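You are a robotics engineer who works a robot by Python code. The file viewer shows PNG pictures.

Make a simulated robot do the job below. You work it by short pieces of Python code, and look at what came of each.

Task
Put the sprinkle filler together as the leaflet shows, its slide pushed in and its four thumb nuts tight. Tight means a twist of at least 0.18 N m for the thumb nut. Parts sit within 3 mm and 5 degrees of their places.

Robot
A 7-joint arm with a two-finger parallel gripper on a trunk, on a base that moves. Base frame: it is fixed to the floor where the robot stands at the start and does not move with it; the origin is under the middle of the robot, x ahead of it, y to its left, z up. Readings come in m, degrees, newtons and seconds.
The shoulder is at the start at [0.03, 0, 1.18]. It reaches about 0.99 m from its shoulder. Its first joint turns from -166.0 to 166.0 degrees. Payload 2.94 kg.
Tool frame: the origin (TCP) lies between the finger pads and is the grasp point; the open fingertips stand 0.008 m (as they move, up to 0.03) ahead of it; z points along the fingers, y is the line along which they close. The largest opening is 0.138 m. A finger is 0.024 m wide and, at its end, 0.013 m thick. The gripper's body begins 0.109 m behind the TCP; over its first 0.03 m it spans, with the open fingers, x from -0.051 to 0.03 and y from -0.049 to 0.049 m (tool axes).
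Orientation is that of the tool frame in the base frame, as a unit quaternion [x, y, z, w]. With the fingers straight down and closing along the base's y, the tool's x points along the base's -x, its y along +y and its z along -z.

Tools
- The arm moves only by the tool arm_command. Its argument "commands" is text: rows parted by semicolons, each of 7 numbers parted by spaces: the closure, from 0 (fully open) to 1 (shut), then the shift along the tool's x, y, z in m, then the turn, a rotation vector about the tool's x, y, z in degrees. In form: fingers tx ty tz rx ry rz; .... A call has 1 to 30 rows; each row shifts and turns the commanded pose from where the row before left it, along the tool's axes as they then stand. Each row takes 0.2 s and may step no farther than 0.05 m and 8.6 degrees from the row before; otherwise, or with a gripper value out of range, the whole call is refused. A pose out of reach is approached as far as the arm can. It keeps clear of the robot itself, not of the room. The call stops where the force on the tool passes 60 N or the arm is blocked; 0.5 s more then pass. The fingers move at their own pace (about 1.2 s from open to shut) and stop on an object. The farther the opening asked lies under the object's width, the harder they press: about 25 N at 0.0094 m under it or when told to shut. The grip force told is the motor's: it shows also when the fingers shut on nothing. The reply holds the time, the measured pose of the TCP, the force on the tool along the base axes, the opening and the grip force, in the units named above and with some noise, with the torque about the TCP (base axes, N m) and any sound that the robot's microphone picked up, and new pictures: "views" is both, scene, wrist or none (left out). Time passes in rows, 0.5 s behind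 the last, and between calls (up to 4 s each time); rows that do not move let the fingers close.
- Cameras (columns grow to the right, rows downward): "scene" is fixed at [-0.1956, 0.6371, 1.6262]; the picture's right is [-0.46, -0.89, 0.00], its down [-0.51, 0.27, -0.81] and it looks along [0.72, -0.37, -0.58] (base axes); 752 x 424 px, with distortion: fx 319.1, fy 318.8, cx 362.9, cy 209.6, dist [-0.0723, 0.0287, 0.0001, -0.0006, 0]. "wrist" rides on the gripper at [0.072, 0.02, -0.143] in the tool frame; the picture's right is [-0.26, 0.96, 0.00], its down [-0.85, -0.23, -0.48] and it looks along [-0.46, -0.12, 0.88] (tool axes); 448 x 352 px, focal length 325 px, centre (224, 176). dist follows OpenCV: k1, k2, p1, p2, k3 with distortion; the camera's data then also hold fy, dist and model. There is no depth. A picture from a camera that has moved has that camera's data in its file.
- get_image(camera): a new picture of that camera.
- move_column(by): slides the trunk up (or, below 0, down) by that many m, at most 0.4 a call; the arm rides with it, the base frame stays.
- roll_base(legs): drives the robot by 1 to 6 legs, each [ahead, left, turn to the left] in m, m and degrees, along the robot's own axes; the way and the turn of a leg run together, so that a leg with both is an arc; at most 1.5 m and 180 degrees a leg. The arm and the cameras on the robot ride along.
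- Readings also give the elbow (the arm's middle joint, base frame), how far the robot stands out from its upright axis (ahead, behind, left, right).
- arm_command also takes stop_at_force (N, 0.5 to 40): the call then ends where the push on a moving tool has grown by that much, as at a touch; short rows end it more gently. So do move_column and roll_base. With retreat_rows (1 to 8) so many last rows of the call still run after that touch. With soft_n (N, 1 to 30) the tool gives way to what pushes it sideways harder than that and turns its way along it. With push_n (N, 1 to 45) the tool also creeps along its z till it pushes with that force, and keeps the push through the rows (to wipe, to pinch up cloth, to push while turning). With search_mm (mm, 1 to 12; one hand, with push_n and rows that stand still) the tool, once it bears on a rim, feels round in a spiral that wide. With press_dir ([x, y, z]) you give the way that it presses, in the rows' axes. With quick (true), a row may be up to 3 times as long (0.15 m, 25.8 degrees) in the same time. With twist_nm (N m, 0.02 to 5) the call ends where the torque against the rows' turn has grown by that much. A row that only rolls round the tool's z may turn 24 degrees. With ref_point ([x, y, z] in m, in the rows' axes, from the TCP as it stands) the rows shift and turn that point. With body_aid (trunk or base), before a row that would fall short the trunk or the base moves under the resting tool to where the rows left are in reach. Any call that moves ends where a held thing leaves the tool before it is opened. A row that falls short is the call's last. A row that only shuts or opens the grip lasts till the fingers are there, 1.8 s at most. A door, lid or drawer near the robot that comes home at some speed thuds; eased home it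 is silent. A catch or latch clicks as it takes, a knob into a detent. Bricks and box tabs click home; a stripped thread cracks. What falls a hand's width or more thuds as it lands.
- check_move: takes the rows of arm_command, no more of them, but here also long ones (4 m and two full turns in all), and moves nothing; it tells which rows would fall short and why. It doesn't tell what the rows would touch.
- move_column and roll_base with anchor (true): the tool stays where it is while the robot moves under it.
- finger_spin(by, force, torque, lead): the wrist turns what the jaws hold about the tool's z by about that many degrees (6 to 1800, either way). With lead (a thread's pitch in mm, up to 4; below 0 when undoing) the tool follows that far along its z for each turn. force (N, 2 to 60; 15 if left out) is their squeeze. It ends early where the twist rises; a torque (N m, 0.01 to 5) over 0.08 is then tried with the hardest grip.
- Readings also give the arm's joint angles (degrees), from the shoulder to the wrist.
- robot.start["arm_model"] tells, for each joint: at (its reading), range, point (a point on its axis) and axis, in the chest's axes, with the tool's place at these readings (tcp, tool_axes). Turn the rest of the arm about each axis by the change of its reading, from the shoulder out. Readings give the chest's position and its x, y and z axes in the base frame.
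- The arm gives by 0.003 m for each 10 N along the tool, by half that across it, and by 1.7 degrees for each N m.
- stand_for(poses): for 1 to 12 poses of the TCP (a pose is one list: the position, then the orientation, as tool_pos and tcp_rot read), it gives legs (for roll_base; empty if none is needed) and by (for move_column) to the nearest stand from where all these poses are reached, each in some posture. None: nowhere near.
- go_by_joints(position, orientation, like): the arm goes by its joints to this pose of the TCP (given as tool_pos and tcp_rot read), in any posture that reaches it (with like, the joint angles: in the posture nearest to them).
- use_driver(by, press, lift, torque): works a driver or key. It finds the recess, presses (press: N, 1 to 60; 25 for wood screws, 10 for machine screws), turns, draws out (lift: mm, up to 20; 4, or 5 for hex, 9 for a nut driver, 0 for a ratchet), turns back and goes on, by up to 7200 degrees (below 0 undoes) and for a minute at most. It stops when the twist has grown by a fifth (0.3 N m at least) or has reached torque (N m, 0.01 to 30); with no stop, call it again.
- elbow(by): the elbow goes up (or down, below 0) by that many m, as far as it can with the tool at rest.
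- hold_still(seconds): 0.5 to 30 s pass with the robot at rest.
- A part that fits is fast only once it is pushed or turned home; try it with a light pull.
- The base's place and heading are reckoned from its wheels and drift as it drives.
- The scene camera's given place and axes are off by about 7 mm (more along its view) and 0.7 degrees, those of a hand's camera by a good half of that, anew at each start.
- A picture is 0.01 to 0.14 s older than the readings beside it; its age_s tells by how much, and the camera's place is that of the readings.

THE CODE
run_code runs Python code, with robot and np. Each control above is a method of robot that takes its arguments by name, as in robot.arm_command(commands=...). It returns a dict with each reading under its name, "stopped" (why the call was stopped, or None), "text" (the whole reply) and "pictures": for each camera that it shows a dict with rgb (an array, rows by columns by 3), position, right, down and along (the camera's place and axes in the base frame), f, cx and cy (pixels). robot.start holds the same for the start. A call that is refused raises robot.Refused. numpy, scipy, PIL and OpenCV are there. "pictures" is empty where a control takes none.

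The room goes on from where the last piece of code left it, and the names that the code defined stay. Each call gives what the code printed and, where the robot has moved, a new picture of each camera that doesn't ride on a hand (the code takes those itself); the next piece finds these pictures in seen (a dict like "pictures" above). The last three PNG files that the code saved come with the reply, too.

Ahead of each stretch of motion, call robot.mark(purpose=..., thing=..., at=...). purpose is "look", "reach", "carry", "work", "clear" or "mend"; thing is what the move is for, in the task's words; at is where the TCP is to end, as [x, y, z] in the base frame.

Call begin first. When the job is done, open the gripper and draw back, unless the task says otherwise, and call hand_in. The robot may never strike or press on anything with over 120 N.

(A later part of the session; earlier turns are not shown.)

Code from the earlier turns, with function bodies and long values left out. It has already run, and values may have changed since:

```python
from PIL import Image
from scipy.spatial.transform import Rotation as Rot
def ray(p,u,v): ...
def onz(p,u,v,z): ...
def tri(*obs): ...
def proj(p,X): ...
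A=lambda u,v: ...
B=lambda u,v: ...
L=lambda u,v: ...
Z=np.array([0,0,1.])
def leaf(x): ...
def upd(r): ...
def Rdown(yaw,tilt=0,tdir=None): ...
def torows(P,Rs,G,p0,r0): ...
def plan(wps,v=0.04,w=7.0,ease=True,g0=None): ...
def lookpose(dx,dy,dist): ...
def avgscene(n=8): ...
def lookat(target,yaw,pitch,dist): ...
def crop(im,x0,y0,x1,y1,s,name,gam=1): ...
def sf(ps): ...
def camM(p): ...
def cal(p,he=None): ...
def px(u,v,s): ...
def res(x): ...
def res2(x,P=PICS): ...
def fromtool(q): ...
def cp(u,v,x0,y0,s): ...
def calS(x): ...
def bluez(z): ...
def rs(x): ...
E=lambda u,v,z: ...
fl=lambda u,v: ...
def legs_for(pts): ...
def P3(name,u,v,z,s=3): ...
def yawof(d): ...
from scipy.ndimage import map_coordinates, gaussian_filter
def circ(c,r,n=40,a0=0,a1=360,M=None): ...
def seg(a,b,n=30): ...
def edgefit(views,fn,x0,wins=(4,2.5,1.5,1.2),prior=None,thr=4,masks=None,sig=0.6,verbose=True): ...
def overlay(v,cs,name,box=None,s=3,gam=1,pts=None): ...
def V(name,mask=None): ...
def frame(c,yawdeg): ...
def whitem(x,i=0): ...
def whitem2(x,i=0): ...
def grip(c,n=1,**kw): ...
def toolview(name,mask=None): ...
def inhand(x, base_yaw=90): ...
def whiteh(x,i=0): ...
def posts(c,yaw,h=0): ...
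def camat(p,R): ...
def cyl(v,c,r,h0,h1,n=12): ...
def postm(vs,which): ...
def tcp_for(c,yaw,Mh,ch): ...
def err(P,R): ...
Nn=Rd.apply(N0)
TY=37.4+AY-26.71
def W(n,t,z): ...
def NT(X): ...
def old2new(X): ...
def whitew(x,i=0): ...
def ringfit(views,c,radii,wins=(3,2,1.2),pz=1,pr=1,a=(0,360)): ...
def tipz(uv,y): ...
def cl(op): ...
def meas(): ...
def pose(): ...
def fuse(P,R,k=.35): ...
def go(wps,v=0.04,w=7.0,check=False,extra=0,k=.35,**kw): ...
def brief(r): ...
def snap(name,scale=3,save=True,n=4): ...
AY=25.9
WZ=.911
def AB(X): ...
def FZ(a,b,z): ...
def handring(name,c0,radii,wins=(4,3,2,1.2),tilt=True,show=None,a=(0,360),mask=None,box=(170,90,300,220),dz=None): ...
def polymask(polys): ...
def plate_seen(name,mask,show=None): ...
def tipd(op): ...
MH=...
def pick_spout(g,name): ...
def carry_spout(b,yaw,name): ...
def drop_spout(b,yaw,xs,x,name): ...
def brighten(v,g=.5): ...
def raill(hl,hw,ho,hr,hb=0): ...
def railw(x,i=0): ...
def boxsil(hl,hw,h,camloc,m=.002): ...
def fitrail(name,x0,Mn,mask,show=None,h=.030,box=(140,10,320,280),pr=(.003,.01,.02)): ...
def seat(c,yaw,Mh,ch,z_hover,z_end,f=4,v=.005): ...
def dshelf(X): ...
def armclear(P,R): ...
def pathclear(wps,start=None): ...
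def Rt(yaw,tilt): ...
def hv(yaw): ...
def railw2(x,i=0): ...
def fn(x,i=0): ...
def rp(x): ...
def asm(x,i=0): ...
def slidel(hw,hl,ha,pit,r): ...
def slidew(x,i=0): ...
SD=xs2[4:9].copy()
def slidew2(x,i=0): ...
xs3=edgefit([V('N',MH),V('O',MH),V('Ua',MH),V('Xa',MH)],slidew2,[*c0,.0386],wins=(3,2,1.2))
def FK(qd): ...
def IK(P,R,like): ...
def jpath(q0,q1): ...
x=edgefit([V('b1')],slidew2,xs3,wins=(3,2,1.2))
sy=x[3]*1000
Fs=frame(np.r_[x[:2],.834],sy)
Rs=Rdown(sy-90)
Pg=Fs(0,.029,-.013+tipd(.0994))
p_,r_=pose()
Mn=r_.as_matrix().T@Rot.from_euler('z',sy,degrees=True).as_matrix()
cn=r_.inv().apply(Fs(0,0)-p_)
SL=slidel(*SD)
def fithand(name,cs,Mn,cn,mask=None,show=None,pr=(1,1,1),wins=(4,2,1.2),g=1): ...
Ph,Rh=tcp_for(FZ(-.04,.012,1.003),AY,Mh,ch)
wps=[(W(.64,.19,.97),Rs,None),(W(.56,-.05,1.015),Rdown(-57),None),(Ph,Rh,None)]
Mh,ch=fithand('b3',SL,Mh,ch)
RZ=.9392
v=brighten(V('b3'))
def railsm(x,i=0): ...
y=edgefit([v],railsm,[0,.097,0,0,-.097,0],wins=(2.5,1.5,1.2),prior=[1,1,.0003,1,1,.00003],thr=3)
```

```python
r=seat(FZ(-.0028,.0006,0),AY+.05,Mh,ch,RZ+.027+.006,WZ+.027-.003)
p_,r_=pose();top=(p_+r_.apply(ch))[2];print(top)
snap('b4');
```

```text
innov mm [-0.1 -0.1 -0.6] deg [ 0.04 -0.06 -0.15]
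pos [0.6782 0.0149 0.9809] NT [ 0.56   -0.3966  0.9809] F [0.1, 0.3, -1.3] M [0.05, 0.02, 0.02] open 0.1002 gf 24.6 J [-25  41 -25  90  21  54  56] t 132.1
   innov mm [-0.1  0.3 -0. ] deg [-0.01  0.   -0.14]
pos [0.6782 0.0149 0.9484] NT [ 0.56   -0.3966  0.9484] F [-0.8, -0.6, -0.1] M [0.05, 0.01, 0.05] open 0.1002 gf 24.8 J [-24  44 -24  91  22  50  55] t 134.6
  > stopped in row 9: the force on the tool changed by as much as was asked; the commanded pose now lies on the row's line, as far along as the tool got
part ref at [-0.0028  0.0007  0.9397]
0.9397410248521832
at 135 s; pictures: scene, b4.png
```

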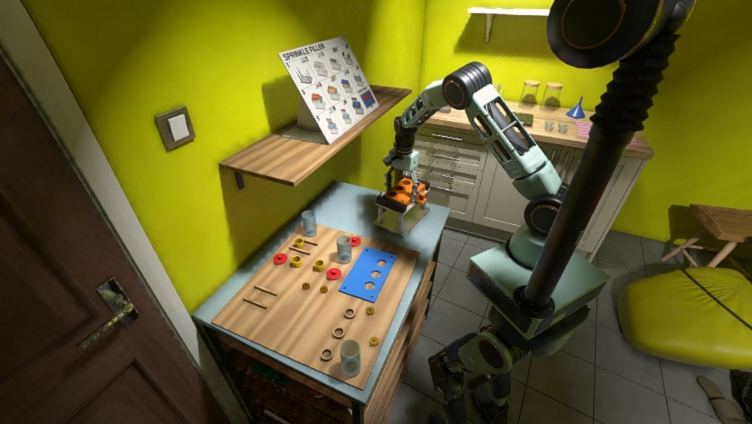

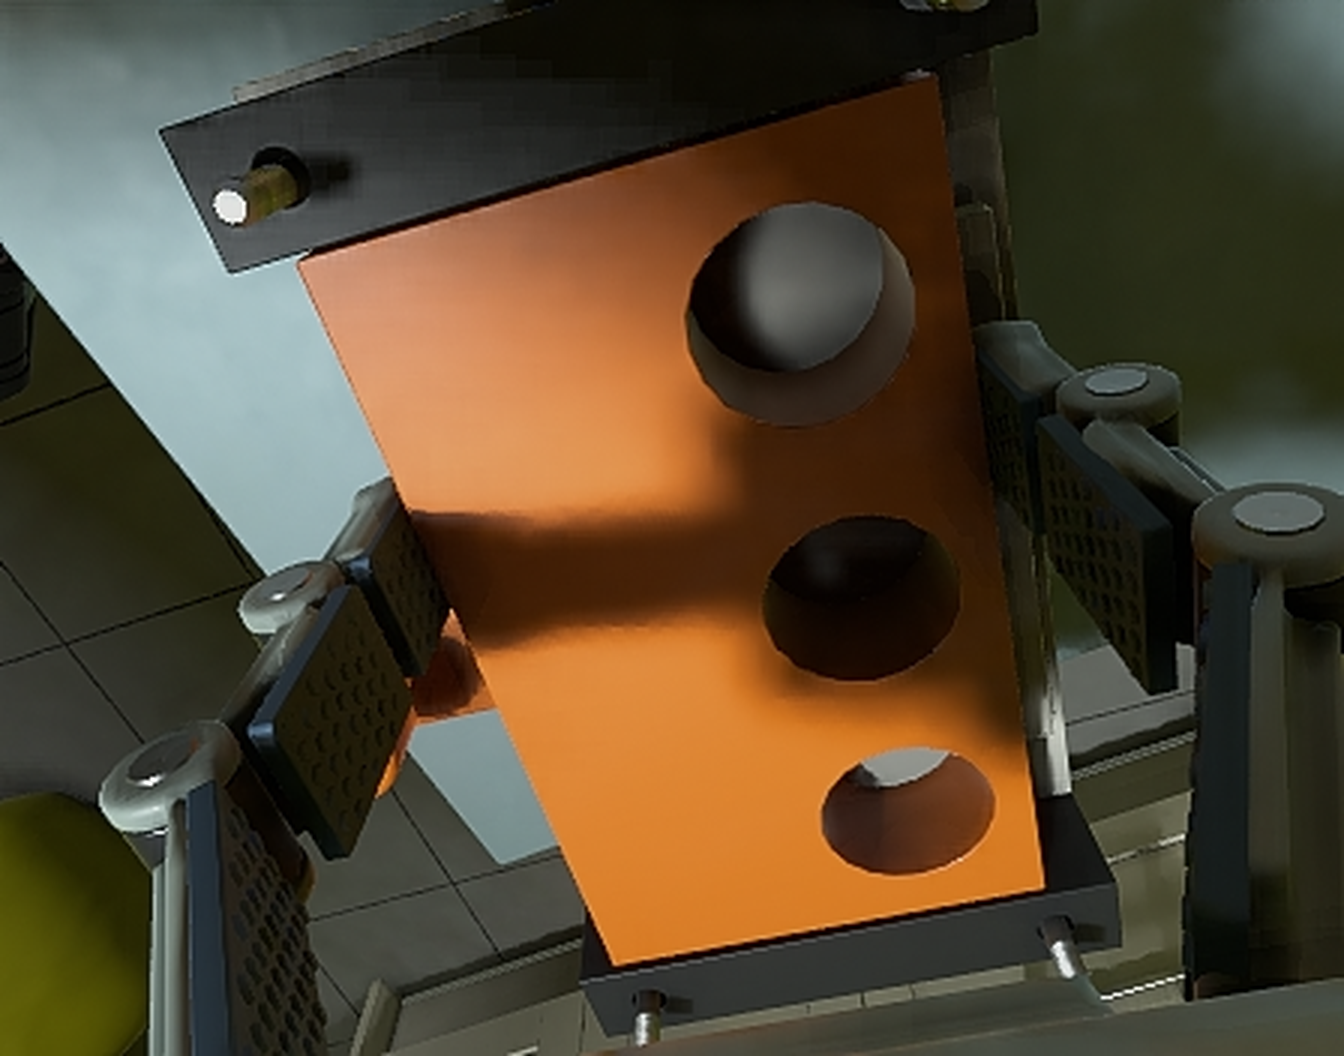

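```python
p_,r_=pose()
robot.mark(purpose='work',thing='slide',at=(p_+hv(AY)*.003).tolist())
go([(p_+hv(AY)*.006,r_,None)],v=.001,stop_at_force=4,k=.2)
p_,r_=pose();print(AB(p_+r_.apply(ch)))
snap('b5',n=8,save=False);v=brighten(V('b5'))
Image.fromarray(v['rgb']).resize((1344,1056),Image.LANCZOS).save('a.png')
```

```text
innov mm [-1.  -0.4  0. ] deg [-0.11  0.12 -0.23]
pos [0.6834 0.0175 0.9484] NT [ 0.5657 -0.3976  0.9484] F [-2.1, -0.7, -0.9] M [0.04, 0.07, 0.04] open 0.1002 gf 24.9 J [-24  44 -24  90  22  51  56] t 136.4
[0.0029 0.0007 0.9398]
at 136 s; pictures: scene, a.png
```

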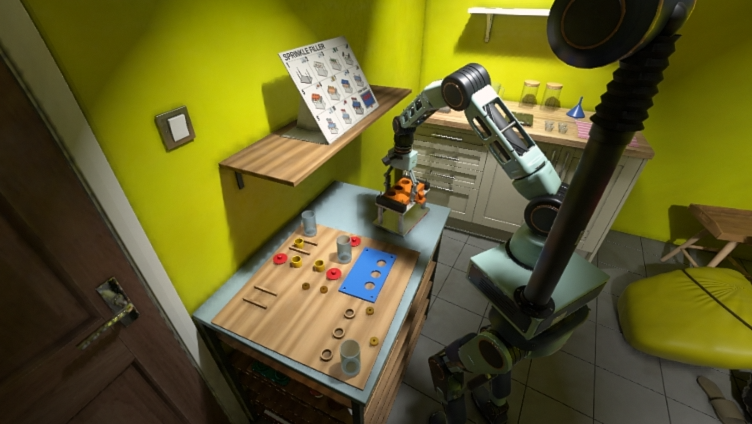

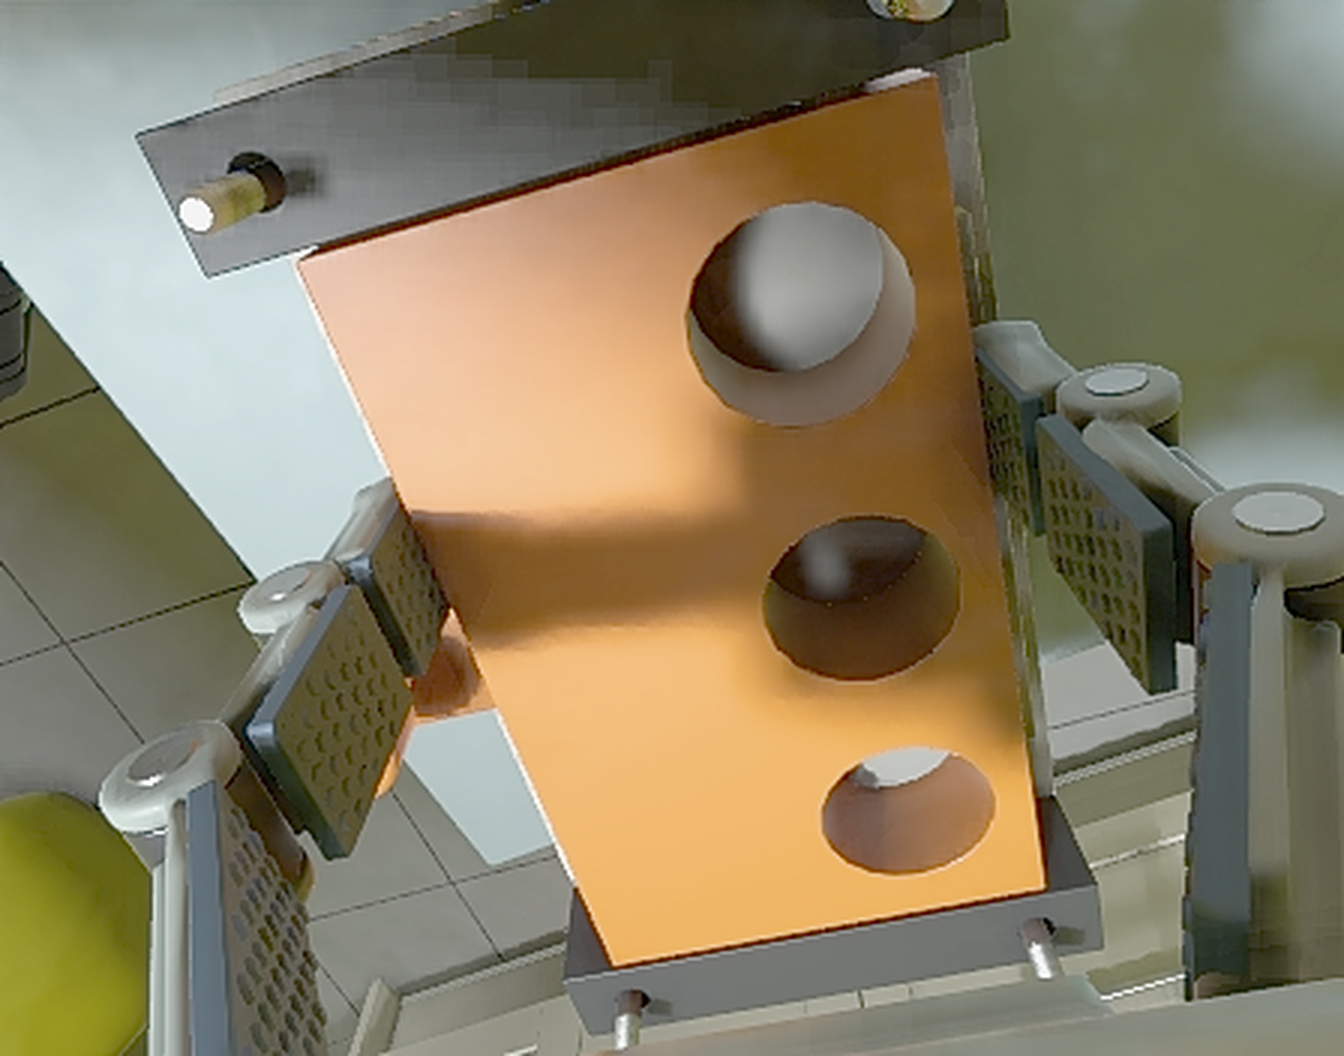

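```python
p_,r_=pose()
robot.mark(purpose='clear',thing='slide',at=(p_+Z*.07).tolist())
grip(cl(.116))
go([(p_+Z*.07,r_,None)],v=.035)
snap('b6',n=8)
x=edgefit([V('b6')],slidew2,[*FZ(.001,0,.9385),AY/1000],wins=(3,2,1.2));print(AB(x[:3]),x[3]*1000)
for nm,c in(('y3',W(.712,-.016,.834)),('y2',W(.797,0,.834)),('y1',W(.848,-.087,.834))):
    best=[]
    for tl in(15,20,25,30,35,40):
        o=[]
        for az in(0,-15,-30,-45,-60,-75):
            R=Rt(TY+az,tl);Pg=c-Z*.007-R.apply([0,0,.03]);cs=np.array([armclear(P,R) for P in np.r_[seg(Pg,Pg+Z*.03,4),seg(Pg+Z*.03,Pg+Z*.10-hv(TY+az)*.08-Nn*.03,8)]])
            o.append('%.3f/%.2f'%(cs[:,:2].min(),cs[:,3].max()))
        print(nm,tl,o)
```

```text
pos [0.6834 0.0175 0.9484] NT [ 0.5657 -0.3976  0.9484] F [-0.3, 1.0, 0.2] M [0.02, -0.02, 0.01] open 0.1167 gf 0.1 J [-24  44 -24  89  22  51  56] t 136.9
  > mean force: [-0.33, 0.01, -0.71]
   innov mm [-0.5 -0.3 -0.3] deg [-0.1   0.03 -0.18]
pos [0.6832 0.0174 1.0183] NT [ 0.5655 -0.3976  1.0183] F [-0.5, 1.5, 0.4] M [0.0, 0.07, 0.02] open 0.1167 gf 0.2 J [-26  38 -26  87  19  59  58] t 137.8
fit [ 0.6947 -0.009   0.9391  0.0258] n [279] med 0.15
[0.002  0.0008 0.9391] 25.835579194749382
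y3 15 ['0.072/0.56', '0.069/0.56', '0.063/0.58', '0.052/0.59', '0.041/0.61', '0.027/0.63']
y3 20 ['0.098/0.53', '0.095/0.54', '0.085/0.56', '0.071/0.58', '0.056/0.61', '0.044/0.63']
y3 25 ['0.124/0.51', '0.120/0.52', '0.109/0.55', '0.092/0.57', '0.077/0.60', '0.064/0.64']
y3 30 ['0.150/0.49', '0.146/0.51', '0.132/0.53', '0.115/0.57', '0.101/0.60', '0.087/0.64']
y3 35 ['0.174/0.47', '0.170/0.49', '0.156/0.52', '0.139/0.56', '0.125/0.60', '0.110/0.65']
y3 40 ['0.198/0.46', '0.193/0.48', '0.179/0.51', '0.164/0.56', '0.148/0.61', '0.132/0.65']
y2 15 ['0.016/0.64', '0.014/0.65', '0.009/0.66', '0.005/0.68', '0.006/0.70', '-1.000/0.72']
y2 20 ['0.036/0.62', '0.034/0.63', '0.028/0.65', '0.023/0.67', '0.024/0.69', '-1.000/0.72']
y2 25 ['0.057/0.60', '0.055/0.61', '0.048/0.63', '0.043/0.66', '0.044/0.69', '-1.000/0.72']
y2 30 ['0.081/0.58', '0.078/0.59', '0.069/0.62', '0.065/0.65', '0.067/0.69', '-1.000/0.73']
y2 35 ['0.106/0.56', '0.102/0.58', '0.093/0.60', '0.089/0.64', '0.090/0.69', '-1.000/0.73']
y2 40 ['0.132/0.54', '0.127/0.56', '0.117/0.59', '0.113/0.64', '0.113/0.69', '-1.000/0.74']
y1 15 ['0.000/0.68', '0.000/0.69', '0.000/0.70', '0.000/0.71', '-1.000/0.73', '-1.000/0.75']
y1 20 ['0.010/0.66', '0.006/0.67', '0.000/0.68', '0.000/0.70', '-1.000/0.72', '-1.000/0.75']
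y1 25 ['0.030/0.64', '0.027/0.64', '0.019/0.66', '0.002/0.68', '-1.000/0.71', '-1.000/0.75']
y1 30 ['0.050/0.62', '0.048/0.62', '0.040/0.64', '0.022/0.67', '0.011/0.71', '-1.000/0.75']
y1 35 ['0.072/0.60', '0.069/0.61', '0.061/0.63', '0.043/0.66', '0.032/0.71', '-1.000/0.75']
y1 40 ['0.096/0.58', '0.092/0.59', '0.082/0.62', '0.065/0.66', '0.055/0.70', '-1.000/0.75']
at 138 s; pictures: scene, b6.png
```

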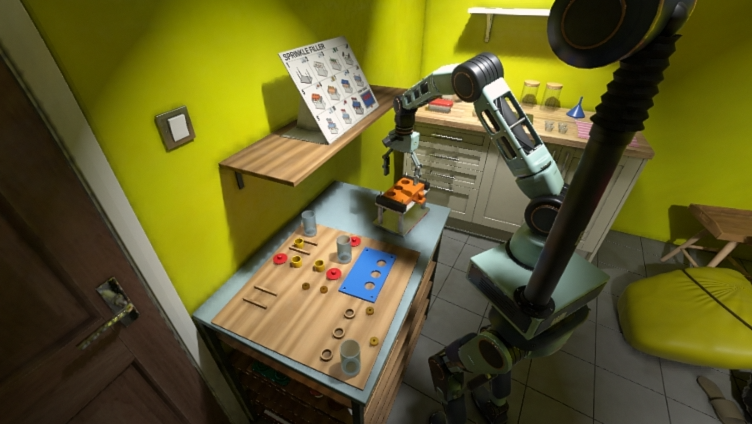

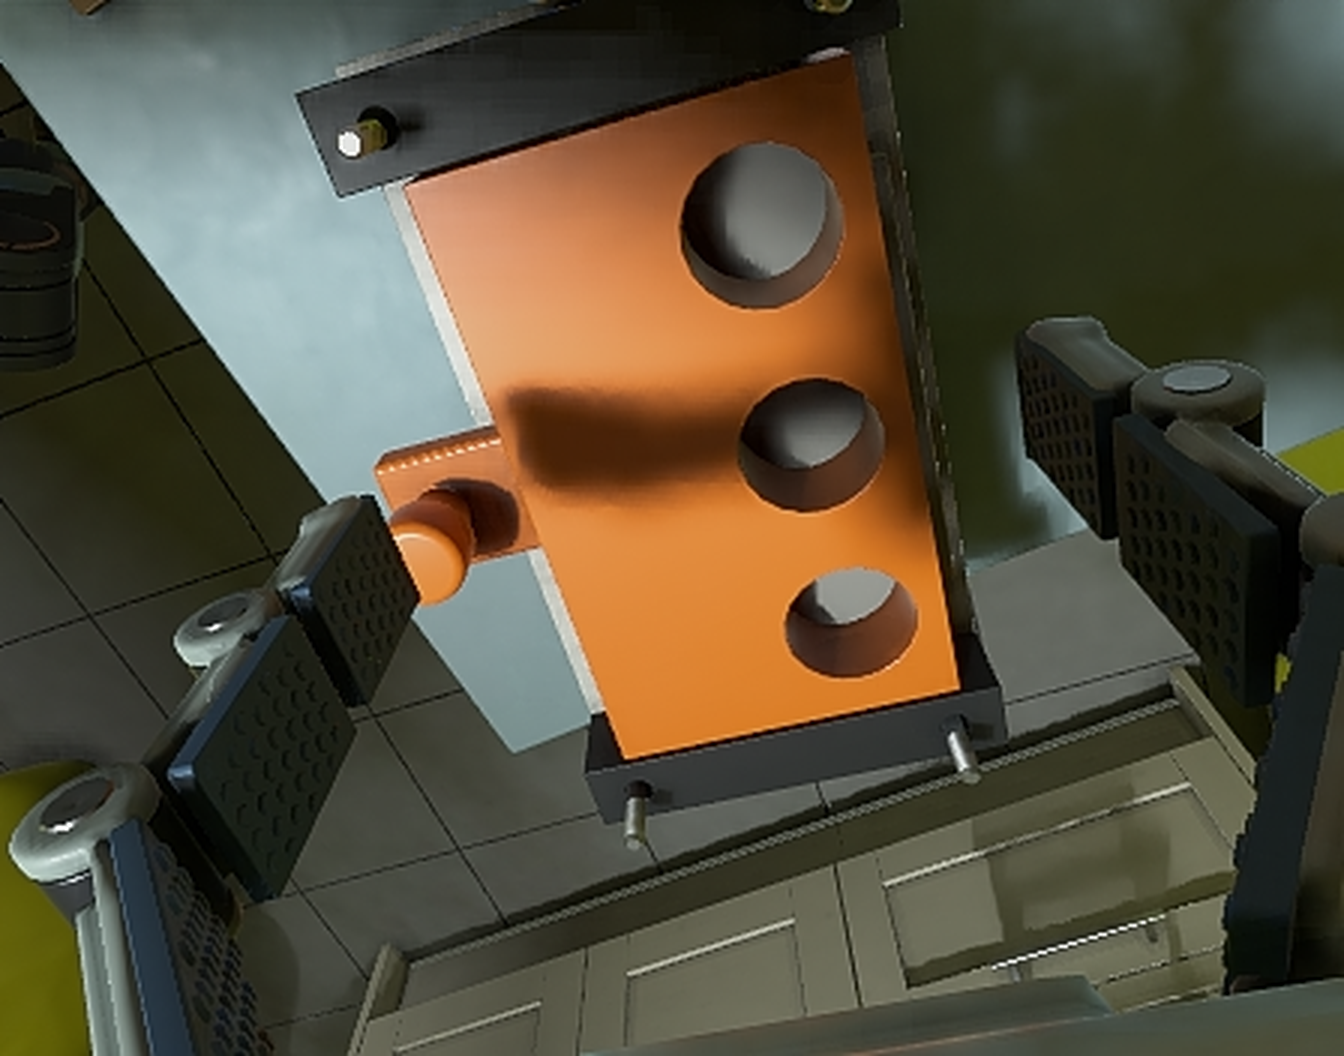

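```python
SLX=x.copy()
print(AB(P3('b6',349,144,.9606)),AB(P3('b6',634,840,.9606)),AB(P3('b6',970,775,.9606)))
y3=ringfit([V('a4'),V('N'),V('a5')],W(.712,-.016,.835),[.0172,.0146],wins=(3,1.5,1.2));print(NT(y3[:3]))
y2=ringfit([V('a4'),V('N'),V('b1')],W(.797,0,.835),[.0172,.0146],wins=(3,1.5,1.2));print(NT(y2[:3]))
y1=ringfit([V('a5')],P3('a5',1089,295,.834),[.0172,.0146],wins=(2,1.2),pz=1e-6);print(NT(y1[:3]))
def leanpose(c,az,tl,depth,op,xo=0.004):
    """TCP so that the upright axis through c meets the fingertip edge 'depth' below c, xo toward the lower corner"""
    R=Rt(az,tl);return np.array(c)-Z*depth-R.apply([xo,0,tipd(op)]),R
def approach(c,az,tl,depth,op,clear=.016,via=None,back=.08,up=.11):
    Pg,R=leanpose(c,az,tl,depth,op)
    wps=(via or [])+[(Pg+Z*up-hv(az)*back-Nn*.03,R,cl(op+clear)),(Pg+Z*.032-hv(az)*.02,R,None)]
    pathclear(wps);return wps,Pg
print(Rt(0,30).apply([1,0,0]))
wps,Pg=approach(np.r_[y3[:2],.834],TY-45,22,.007,.034,via=[(W(.56,-.15,1.02),Rt(-30,12),cl(.07))]);go(wps,check=True)
robot.mark(purpose='reach',thing='yellow cup',at=Pg.tolist())
go(wps,v=.036,w=6.5);snap('c1',n=6);
```

```text
[-0.0478  0.0973  0.9606] [-0.0476 -0.0951  0.9606] [ 0.0475 -0.0959  0.9606]
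fit [0.5764 0.4113 0.8352 0.0162 0.0143] n [71, 65, 17] med 0.25
[ 0.7144 -0.0176  0.8352]
fit [0.6343 0.4754 0.8356 0.0149 0.0148] n [50, 96, 76] med 0.16
[ 0.7991 -0.0006  0.8356]
fit [0.7228 0.4361 0.834  0.0168 0.0148] n [70] med 0.4
[ 0.8467 -0.0849  0.834 ]
[-0.866  0.    -0.5  ]
forearm, hand axis, camera, reach
 [[0.1605 0.1326 0.0965 0.5613]
 [0.1536 0.1328 0.1674 0.52  ]
 [0.0858 0.0858 0.1974 0.5696]]
16 every row is in reach
   innov mm [-0.2 -0.5 -1. ] deg [-0.09  0.27 -0.05]
pos [0.5491 0.4151 0.8882] NT [0.6947 0.0018 0.8882] F [0.6, 0.2, 0.8] M [-0.01, 0.02, -0.03] open 0.0505 gf 0.1 J [-70  54 -18  85  -9  34  74] t 141.7
at 142 s; pictures: scene, c1.png
```

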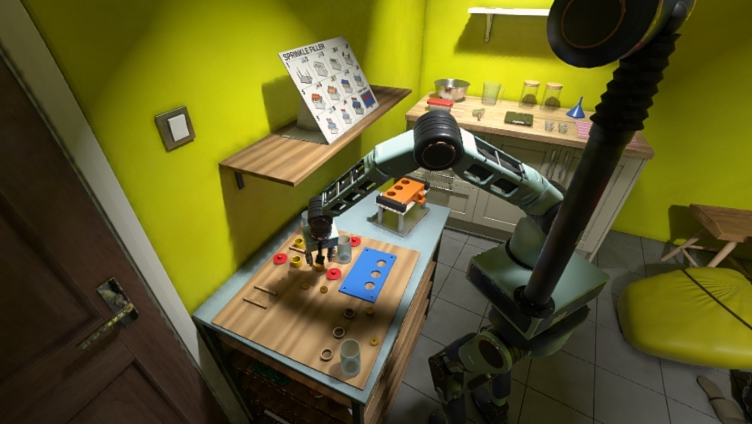

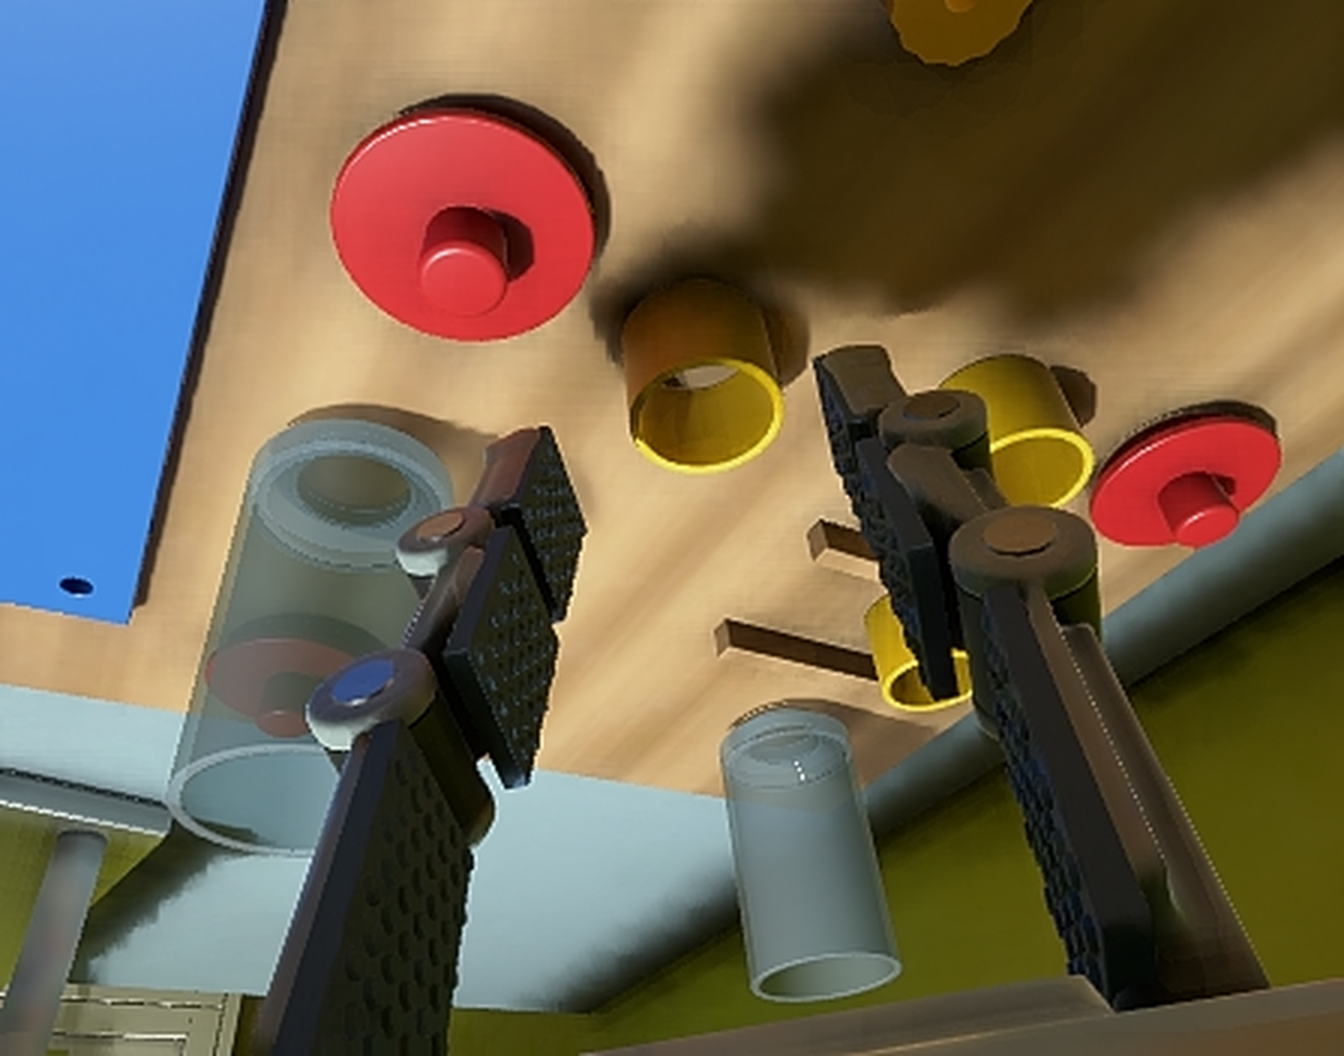

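```python
from scipy.optimize import minimize
def ridge(v,c,r,M=None,span=.005,d=.0022,ax=None):
    M=np.eye(3) if M is None else M;ax=M if ax is None else ax
    g=gaussian_filter(np.sqrt(v['rgb'].astype(float).mean(2)),.6);m=v.get('mask')
    C=[circ([0,0,0],r+s,60,0,354,M=M) for s in(0,-d,d)]
    def sc(o):
        cc=np.array(c)+ax[:,0]*o[0]+ax[:,1]*o[1];U=[proj(v,cc+q) for q in C];I=[map_coordinates(g,[u[:,1],u[:,0]],order=1,mode='nearest') for u in U]
        s=np.clip(I[0]-np.maximum(I[1],I[2])*.5-(I[1]+I[2])*.25,-1,2)
        if m is not None:s=s*~m[np.clip(U[0][:,1].astype(int),0,351),np.clip(U[0][:,0].astype(int),0,447)]
        return -s.mean()
    G=np.arange(-span,span+1e-6,.0006);b=min(((sc((i,j)),i,j) for i in G for j in G))
    o=minimize(sc,b[1:],method='Nelder-Mead',options=dict(xatol=2e-5,fatol=1e-5,initial_simplex=np.array(b[1:])+np.array([[0,0],[3e-4,0],[0,3e-4]]))).x
    return np.array(c)+ax[:,0]*o[0]+ax[:,1]*o[1]
def cupm(v,c,R,r,h,bottom=True):
    az=yawof(v['position']-c);o=[circ(c,R,40),circ(c,r,40)]+cyl(v,c,R,-h+.002,-.003)
    return o+([circ(c-Z*h,R,24,az-75,az+75)] if bottom else [])
v=V('c1',MH);c=ridge(v,np.r_[y3[:2],.834],.0158);print(NT(c))
fn=lambda x,i:cupm(v,x[:3],*x[3:6])
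x=edgefit([v],fn,[*c,.017,.0147,.028],wins=(1.5,1.2,1.2),prior=[1,1,1e-6,1,1,1]);print(NT(x[:3]));y3=x
overlay(v,fn(x,0),'a.png',box=(195,85,275,165),s=10)
```

```text
[ 0.7176 -0.019   0.834 ]
fit [0.5786 0.4119 0.834  0.0175 0.0153 0.0258] n [88] med 0.15
[ 0.7165 -0.0184  0.834 ]
at 142 s; pictures: a.png
```

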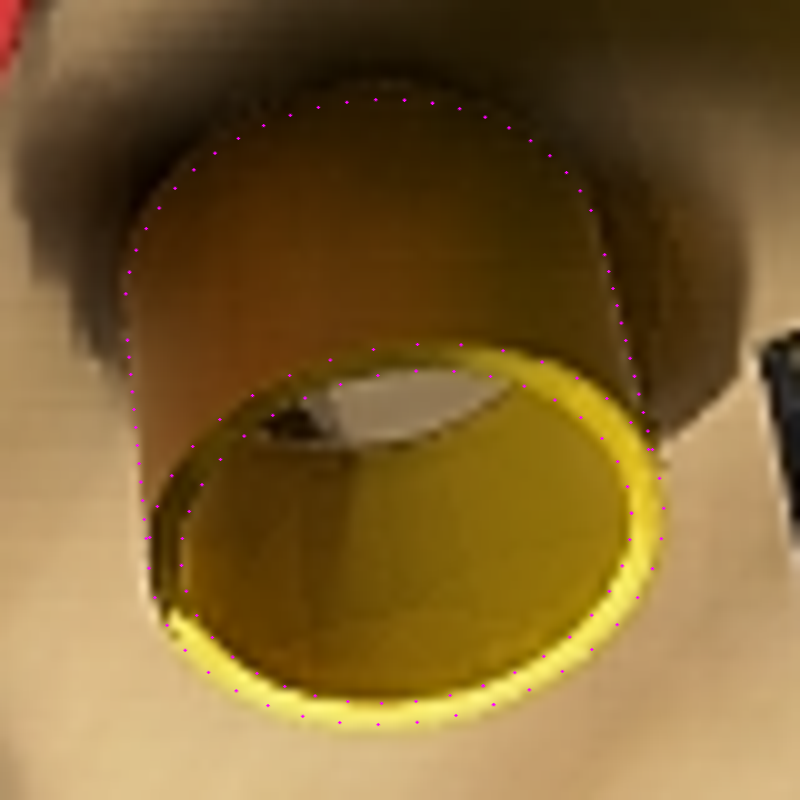

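```python
CR,Cr,CH=.0173,.015,.0275;SZ=.9388
def take(c,az,tl,depth,op,squeeze=.012,v=.018):
    Pg,R=leanpose(c,az,tl,depth,op)
    go([(Pg+Z*.008-hv(az)*.003,R,None),(Pg,R,None)],v=v,k=.2)
    grip(cl(op-squeeze))
    p_,r_=pose();Mn=r_.as_matrix().T@Rot.from_euler('z',az,degrees=True).as_matrix();return Mn,r_.inv().apply(np.array(c)-p_)
def cup_carry(az,tl,Mn,cn,b,azp,name):
    p_,r_=pose();Ph,Rh=tcp_for(FZ(.026,b,SZ+CH+.032),azp,Mn,cn)
    robot.mark(purpose='carry',thing='yellow cup',at=(Ph-Z*.05).tolist())
    wps=[(p_+Z*.032,r_,None),(p_+Z*.105-hv(az)*.08-Nn*.035,r_,None),(W(.575,-.11,1.02),Rt((az+azp)/2,tl),None),(Ph+Z*.008+hv(AY+90)*.06,Rh,None),(Ph,Rh,None)]
    pathclear(wps);go(wps,v=.036,w=6.5);snap(name,n=6)
Mn,cn=take(y3[:3],TY-45,22,.007,.0346)
cup_carry(TY-45,22,Mn,cn,.0548,-60,'c2')
```

```text
innov mm [-0.9 -0.5 -0.2] deg [-0.03  0.22  0.02]
pos [0.5709 0.4129 0.8565] NT [ 0.711  -0.013   0.8565] F [-0.3, -0.1, 0.2] M [0.03, -0.01, 0.04] open 0.051 gf 0.0 J [-68  59 -18  81  -9  32  73] t 142.8
pos [0.5709 0.4129 0.8565] NT [ 0.711  -0.013   0.8565] F [-0.5, -0.3, 0.9] M [0.02, -0.01, -0.03] open 0.035 gf 24.5 J [-68  59 -18  81  -9  32  74] t 143.5
  > mean force: [-0.01, -0.04, -0.03]
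forearm, hand axis, camera, reach
 [[0.0714 0.0714 0.1929 0.5831]
 [0.0714 0.0714 0.19   0.58  ]
 [0.1571 0.1367 0.1562 0.5167]
 [0.1152 0.0855 0.0679 0.5432]
 [0.1152 0.0855 0.0679 0.5439]]
   innov mm [ 0.2  1.  -0.6] deg [ 0.1  -0.14  0.22]
pos [0.6888 0.0571 1.0206] NT [ 0.5936 -0.369   1.0206] F [-0.1, 0.5, 0.3] M [0.0, -0.01, 0.0] open 0.035 gf 24.6 J [-46  40 -34  92   0  49  78] t 147.8
at 148 s; pictures: scene, c2.png
```

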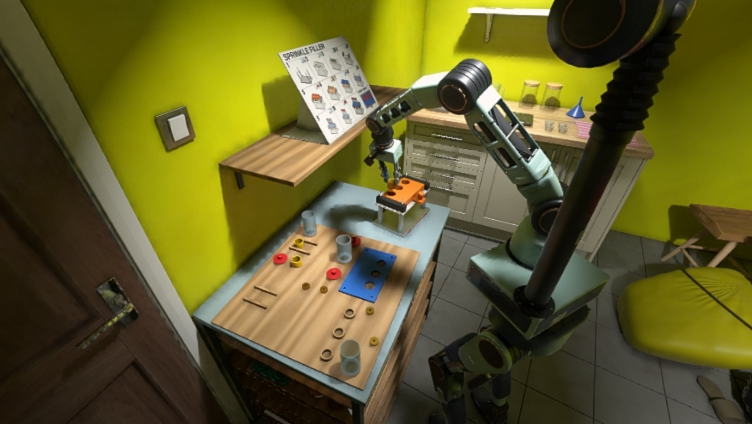

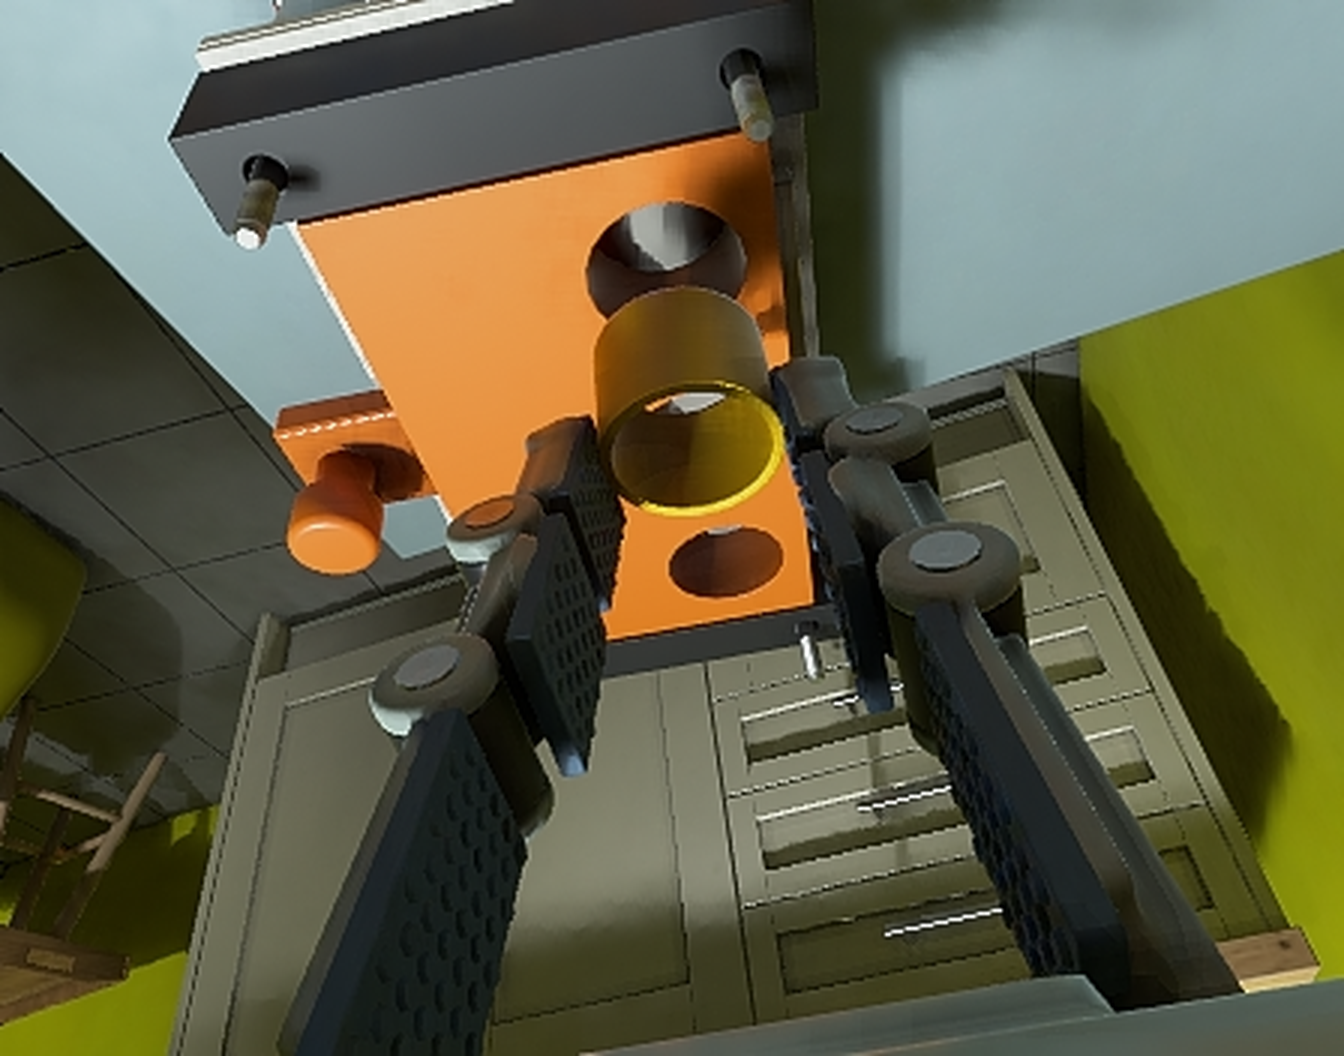

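```python
def cup_inhand(name,Mn,cn,show=None):
    v=brighten(toolview(name),.7);c=ridge(v,cn,.0161,M=Mn,span=.003)
    vl=dict(position=Mn.T@(v['position']-c));cs=cupm(vl,np.zeros(3),CR,Cr,CH)
    cs=[cs[0],cs[1],cs[2][:7],cs[3][:7],cs[4]]
    def fn(x,i=0):
        M=Rot.from_rotvec(x[3:6]).as_matrix()@Mn;return [x[:3]+q@M.T for q in cs]
    x=edgefit([v],fn,[*c,0,0,0],wins=(1.5,1.2,1.2),thr=3,prior=[.002,.002,.001,.005,.01,.005],verbose=False);print('cup shift',Mn.T@(x[:3]-cn)*1000,'turn',np.degrees(x[3:]))
    if show:overlay(v,fn(x),show,box=(180,60,290,190),s=8)
    return Rot.from_rotvec(x[3:6]).as_matrix()@Mn,x[:3]
MC=polymask([[(270,1056),(365,680),(440,520),(520,420),(590,410),(590,310),(680,275),(765,305),(780,360),(845,350),(940,420),(1030,560),(1250,1000),(1344,980),(1344,1056),(520,1056),(600,700),(635,520),(780,500),(860,720),(1080,980),(520,1056)]])
def slide_seen(name,mask,show=None):
    v=V(name,mask);x=edgefit([v],slidew2,[*FZ(.0018,.0006,SZ),AY/1000],wins=(3,1.5,1.2),prior=[1,1,.001,.0003],verbose=False);print('slide seen',AB(x[:3]),x[3]*1000)
    if show:overlay(v,slidew2(x),show)
    return x
Mh,ch=cup_inhand('c2',Mn,cn,'a.png');x=slide_seen('c2',MC,'b.png')
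hh=ringfit([V('c2',MC)],frame(x[:3],x[3]*1000)(.0239,.0548),[.0182],wins=(2,1.2),pz=1e-6,pr=1e-6);print(AB(hh[:3]),AB(frame(x[:3],x[3]*1000)(.0239,.0548)))
```

```text
cup shift [ 0.0453 -0.5029 -0.0964] turn [ 0.5382  1.5596 -0.1286]
slide seen [ 0.0017 -0.0006  0.94  ] 25.619546388466777
fit [0.6929 0.0494 0.94   0.0182] n [30] med 0.16
[0.0258 0.0542 0.94  ] [0.0259 0.0541 0.94  ]
at 148 s; pictures: a.png, b.png
```

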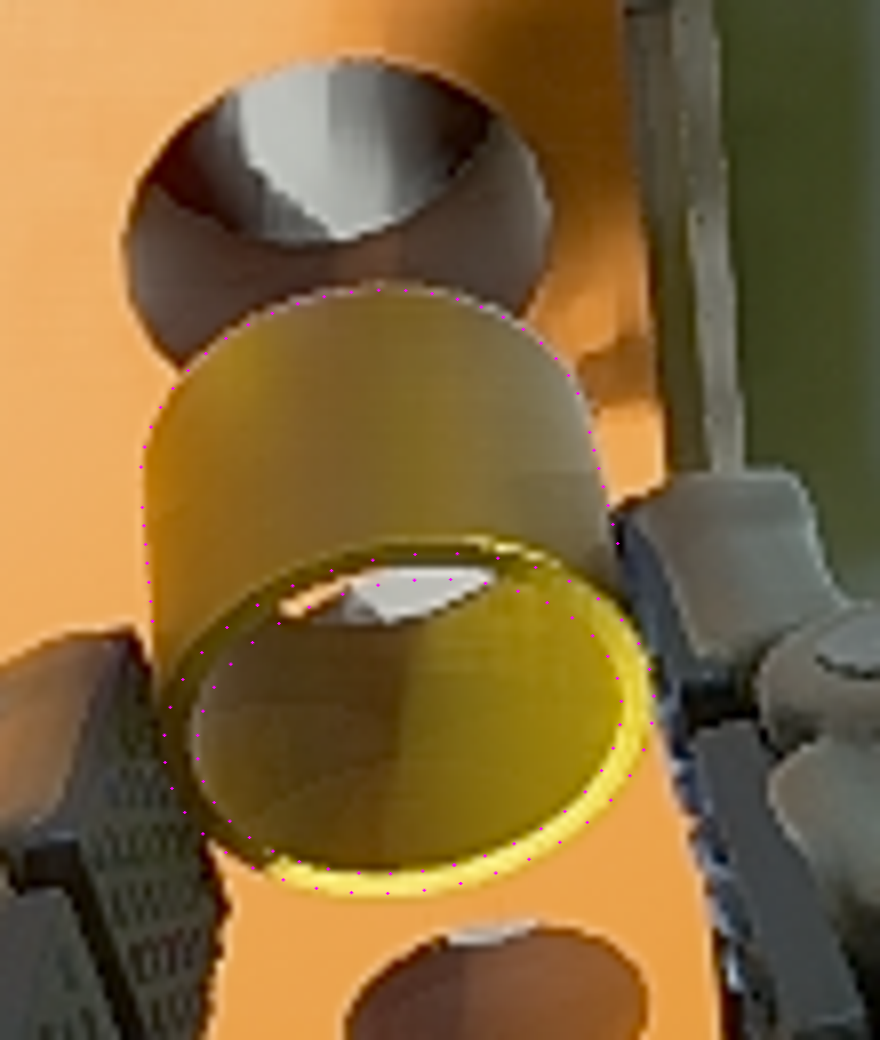

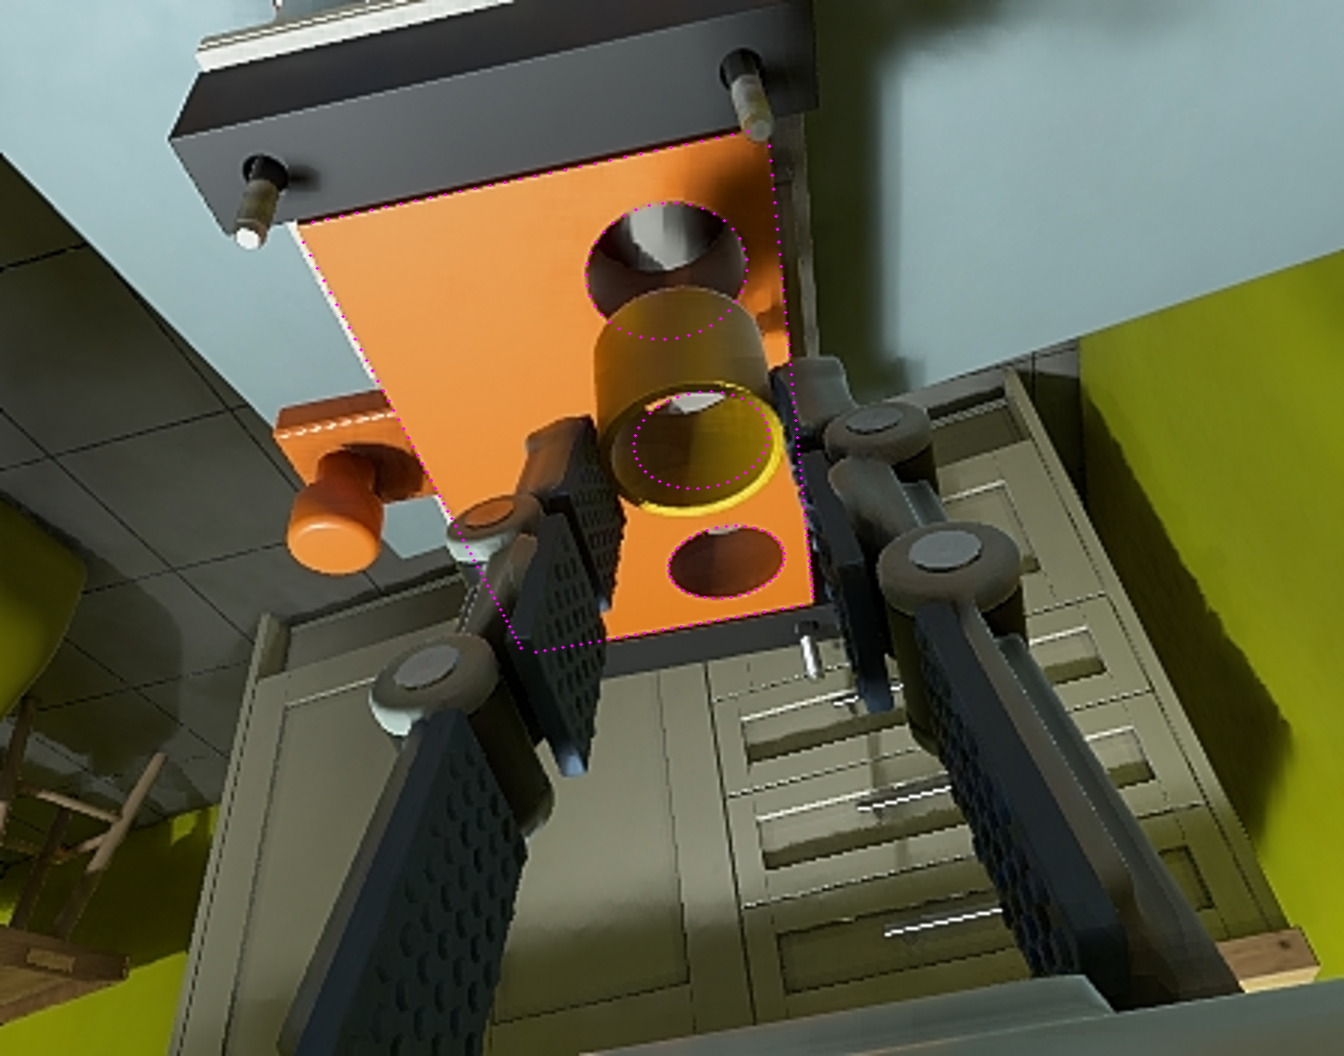

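```python
def edgescore(v,cs,cap=14):
    im=gaussian_filter(v['rgb'].astype(float),(.5,.5,0));o=[]
    for c in cs:
        U=proj(v,c);t=np.gradient(U,axis=0);n=np.stack([-t[:,1],t[:,0]],1);n/=np.linalg.norm(n,axis=1)[:,None]+1e-12
        a,b=U+n*.6,U-n*.6
        d=np.stack([map_coordinates(im[...,k],[a[:,1],a[:,0]],order=1,mode='nearest')-map_coordinates(im[...,k],[b[:,1],b[:,0]],order=1,mode='nearest') for k in range(3)],1)
        s=np.sqrt(np.linalg.norm(d,axis=1));m=v.get('mask')
        if m is not None:s=s*~m[np.clip(U[:,1].astype(int),0,351),np.clip(U[:,0].astype(int),0,447)]
        o.append(s)
    return np.concatenate(o).mean()
def gridfit(v,cs,c,M,span=.003,step=.0005,axes=(0,1)):
    G=np.arange(-span,span+1e-6,step);im=None
    cat=[q@M.T for q in cs];img=gaussian_filter(v['rgb'].astype(float),(.5,.5,0));m=v.get('mask')
    U0=[proj(v,c+q) for q in cat];t=np.concatenate([np.gradient(u,axis=0) for u in U0]);n=np.stack([-t[:,1],t[:,0]],1);n/=np.linalg.norm(n,axis=1)[:,None]+1e-12;Q=np.concatenate(cat)
    def sc(o):
        U=proj(v,c+M[:,axes[0]]*o[0]+M[:,axes[1]]*o[1]+Q);a,b=U+n*.6,U-n*.6
        d=np.stack([map_coordinates(img[...,k],[a[:,1],a[:,0]],order=1,mode='nearest')-map_coordinates(img[...,k],[b[:,1],b[:,0]],order=1,mode='nearest') for k in range(3)],1)
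        s=np.sqrt(np.linalg.norm(d,axis=1))*((U[:,0]>1)&(U[:,0]<446)&(U[:,1]>1)&(U[:,1]<350))
        if m is not None:s=s*~m[np.clip(U[:,1].astype(int),0,351),np.clip(U[:,0].astype(int),0,447)]
        return s.mean()
    b=max((sc((i,j)),i,j) for i in G for j in G);G2=np.arange(-step,step+1e-6,step/4)
    b=max((sc((b[1]+i,b[2]+j)),b[1]+i,b[2]+j) for i in G2 for j in G2)
    return c+M[:,axes[0]]*b[1]+M[:,axes[1]]*b[2]
def cup_inhand(name,Mn,cn,show=None):
    v=brighten(toolview(name),.7)
    vl=dict(position=Mn.T@(v['position']-cn));cs=cupm(vl,np.zeros(3),CR,Cr,CH);cs=[cs[0],cs[1],cs[2][:7],cs[3][:7],cs[4]]
    c=gridfit(v,cs,cn,Mn)
    def fn(x,i=0):
        M=Rot.from_rotvec(x[3:6]).as_matrix()@Mn;return [x[:3]+q@M.T for q in cs]
    x=edgefit([v],fn,[*c,0,0,0],wins=(1.0,1.0),thr=3,prior=[.002,.002,.001,.003,.005,.003],verbose=False);print('grid',Mn.T@(c-cn)*1000,'cup shift',Mn.T@(x[:3]-cn)*1000,'turn',np.degrees(x[3:]))
    if show:overlay(v,fn(x),show,box=(180,60,290,190),s=8)
    return Rot.from_rotvec(x[3:6]).as_matrix()@Mn,x[:3]
Mh,ch=cup_inhand('c2',Mn,cn,'a.png');print('bottom shift',Mn.T@(ch-Mh[:,2]*CH-(cn-Mn[:,2]*CH))*1000)
```

```text
grid [-0.75  -0.625 -0.   ] cup shift [-1.4441 -0.5272  0.7255] turn [-0.0281 -0.0723  0.004 ]
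bottom shift [-1.4093 -0.514   0.7256]
at 148 s; pictures: a.png
```

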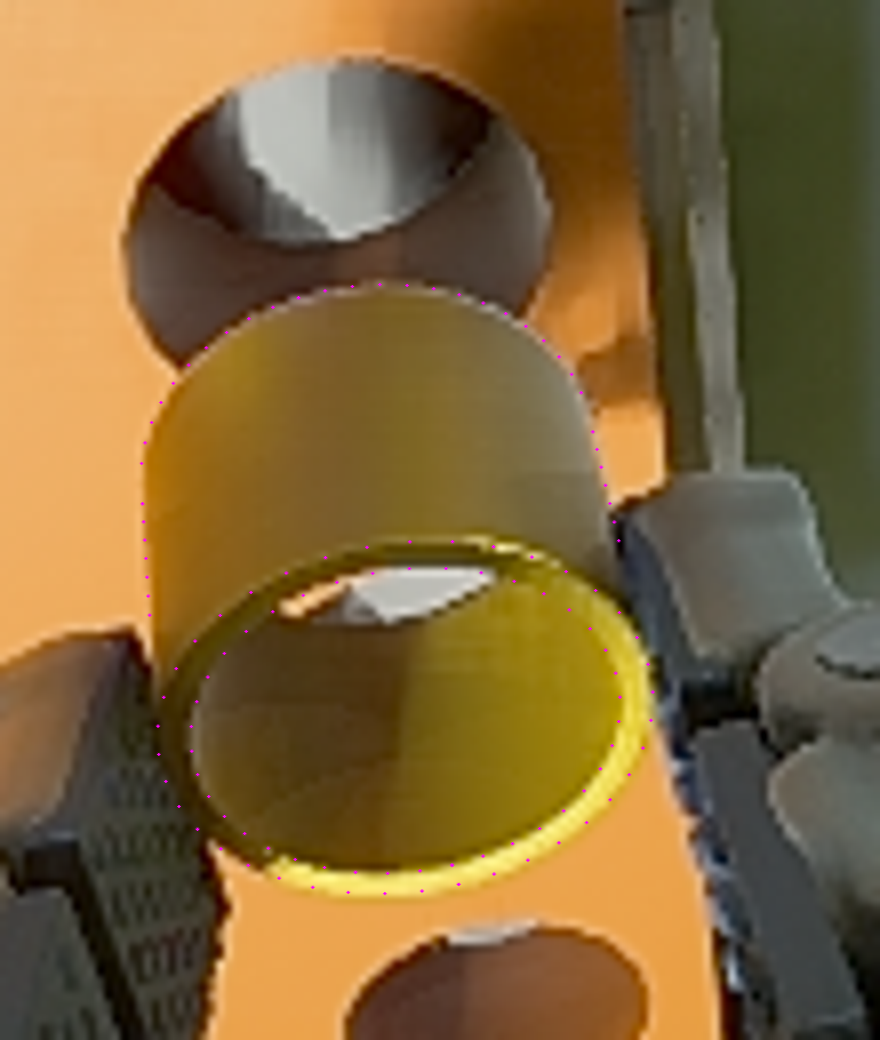

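```python
def cup_insert(H,azp,Mh,ch,rest):
    P,R=tcp_for(np.r_[H[:2],H[2]+CH+.005],azp,Mh,ch);go([(P,R,None)],v=.016,k=0)
    P,R=tcp_for(np.r_[H[:2],H[2]+rest],azp,Mh,ch);r=go([(P,R,None)],v=.004,stop_at_force=2.5,k=.15)
    p_,r_=pose();top=(p_+r_.apply(ch))[2]-H[2];print('cup top above slide',top);return top
ch=ch+Mn[:,0]*.0003
H=hh[:3].copy();top=cup_insert(H,-60,Mh,ch,.012);snap('c3');
```

```text
innov mm [-0.8 -0.4 -0.7] deg [ 0.02 -0.15  0.19]
pos [0.6899 0.0554 0.9943] NT [ 0.5935 -0.3711  0.9943] F [0.3, 0.6, -1.2] M [0.02, 0.04, -0.02] open 0.035 gf 25.2 J [-46  42 -34  93   1  46  78] t 148.5
   innov mm [-0.  -0.1  0.7] deg [ 0.05 -0.19  0.18]
pos [0.6899 0.0553 0.9739] NT [ 0.5935 -0.3711  0.9739] F [0.2, 0.5, 0.1] M [-0.02, -0.01, -0.02] open 0.035 gf 24.3 J [-45  44 -33  93   1  43  78] t 150.2
cup top above slide 0.01210465036276509
at 150 s; pictures: scene, c3.png
```

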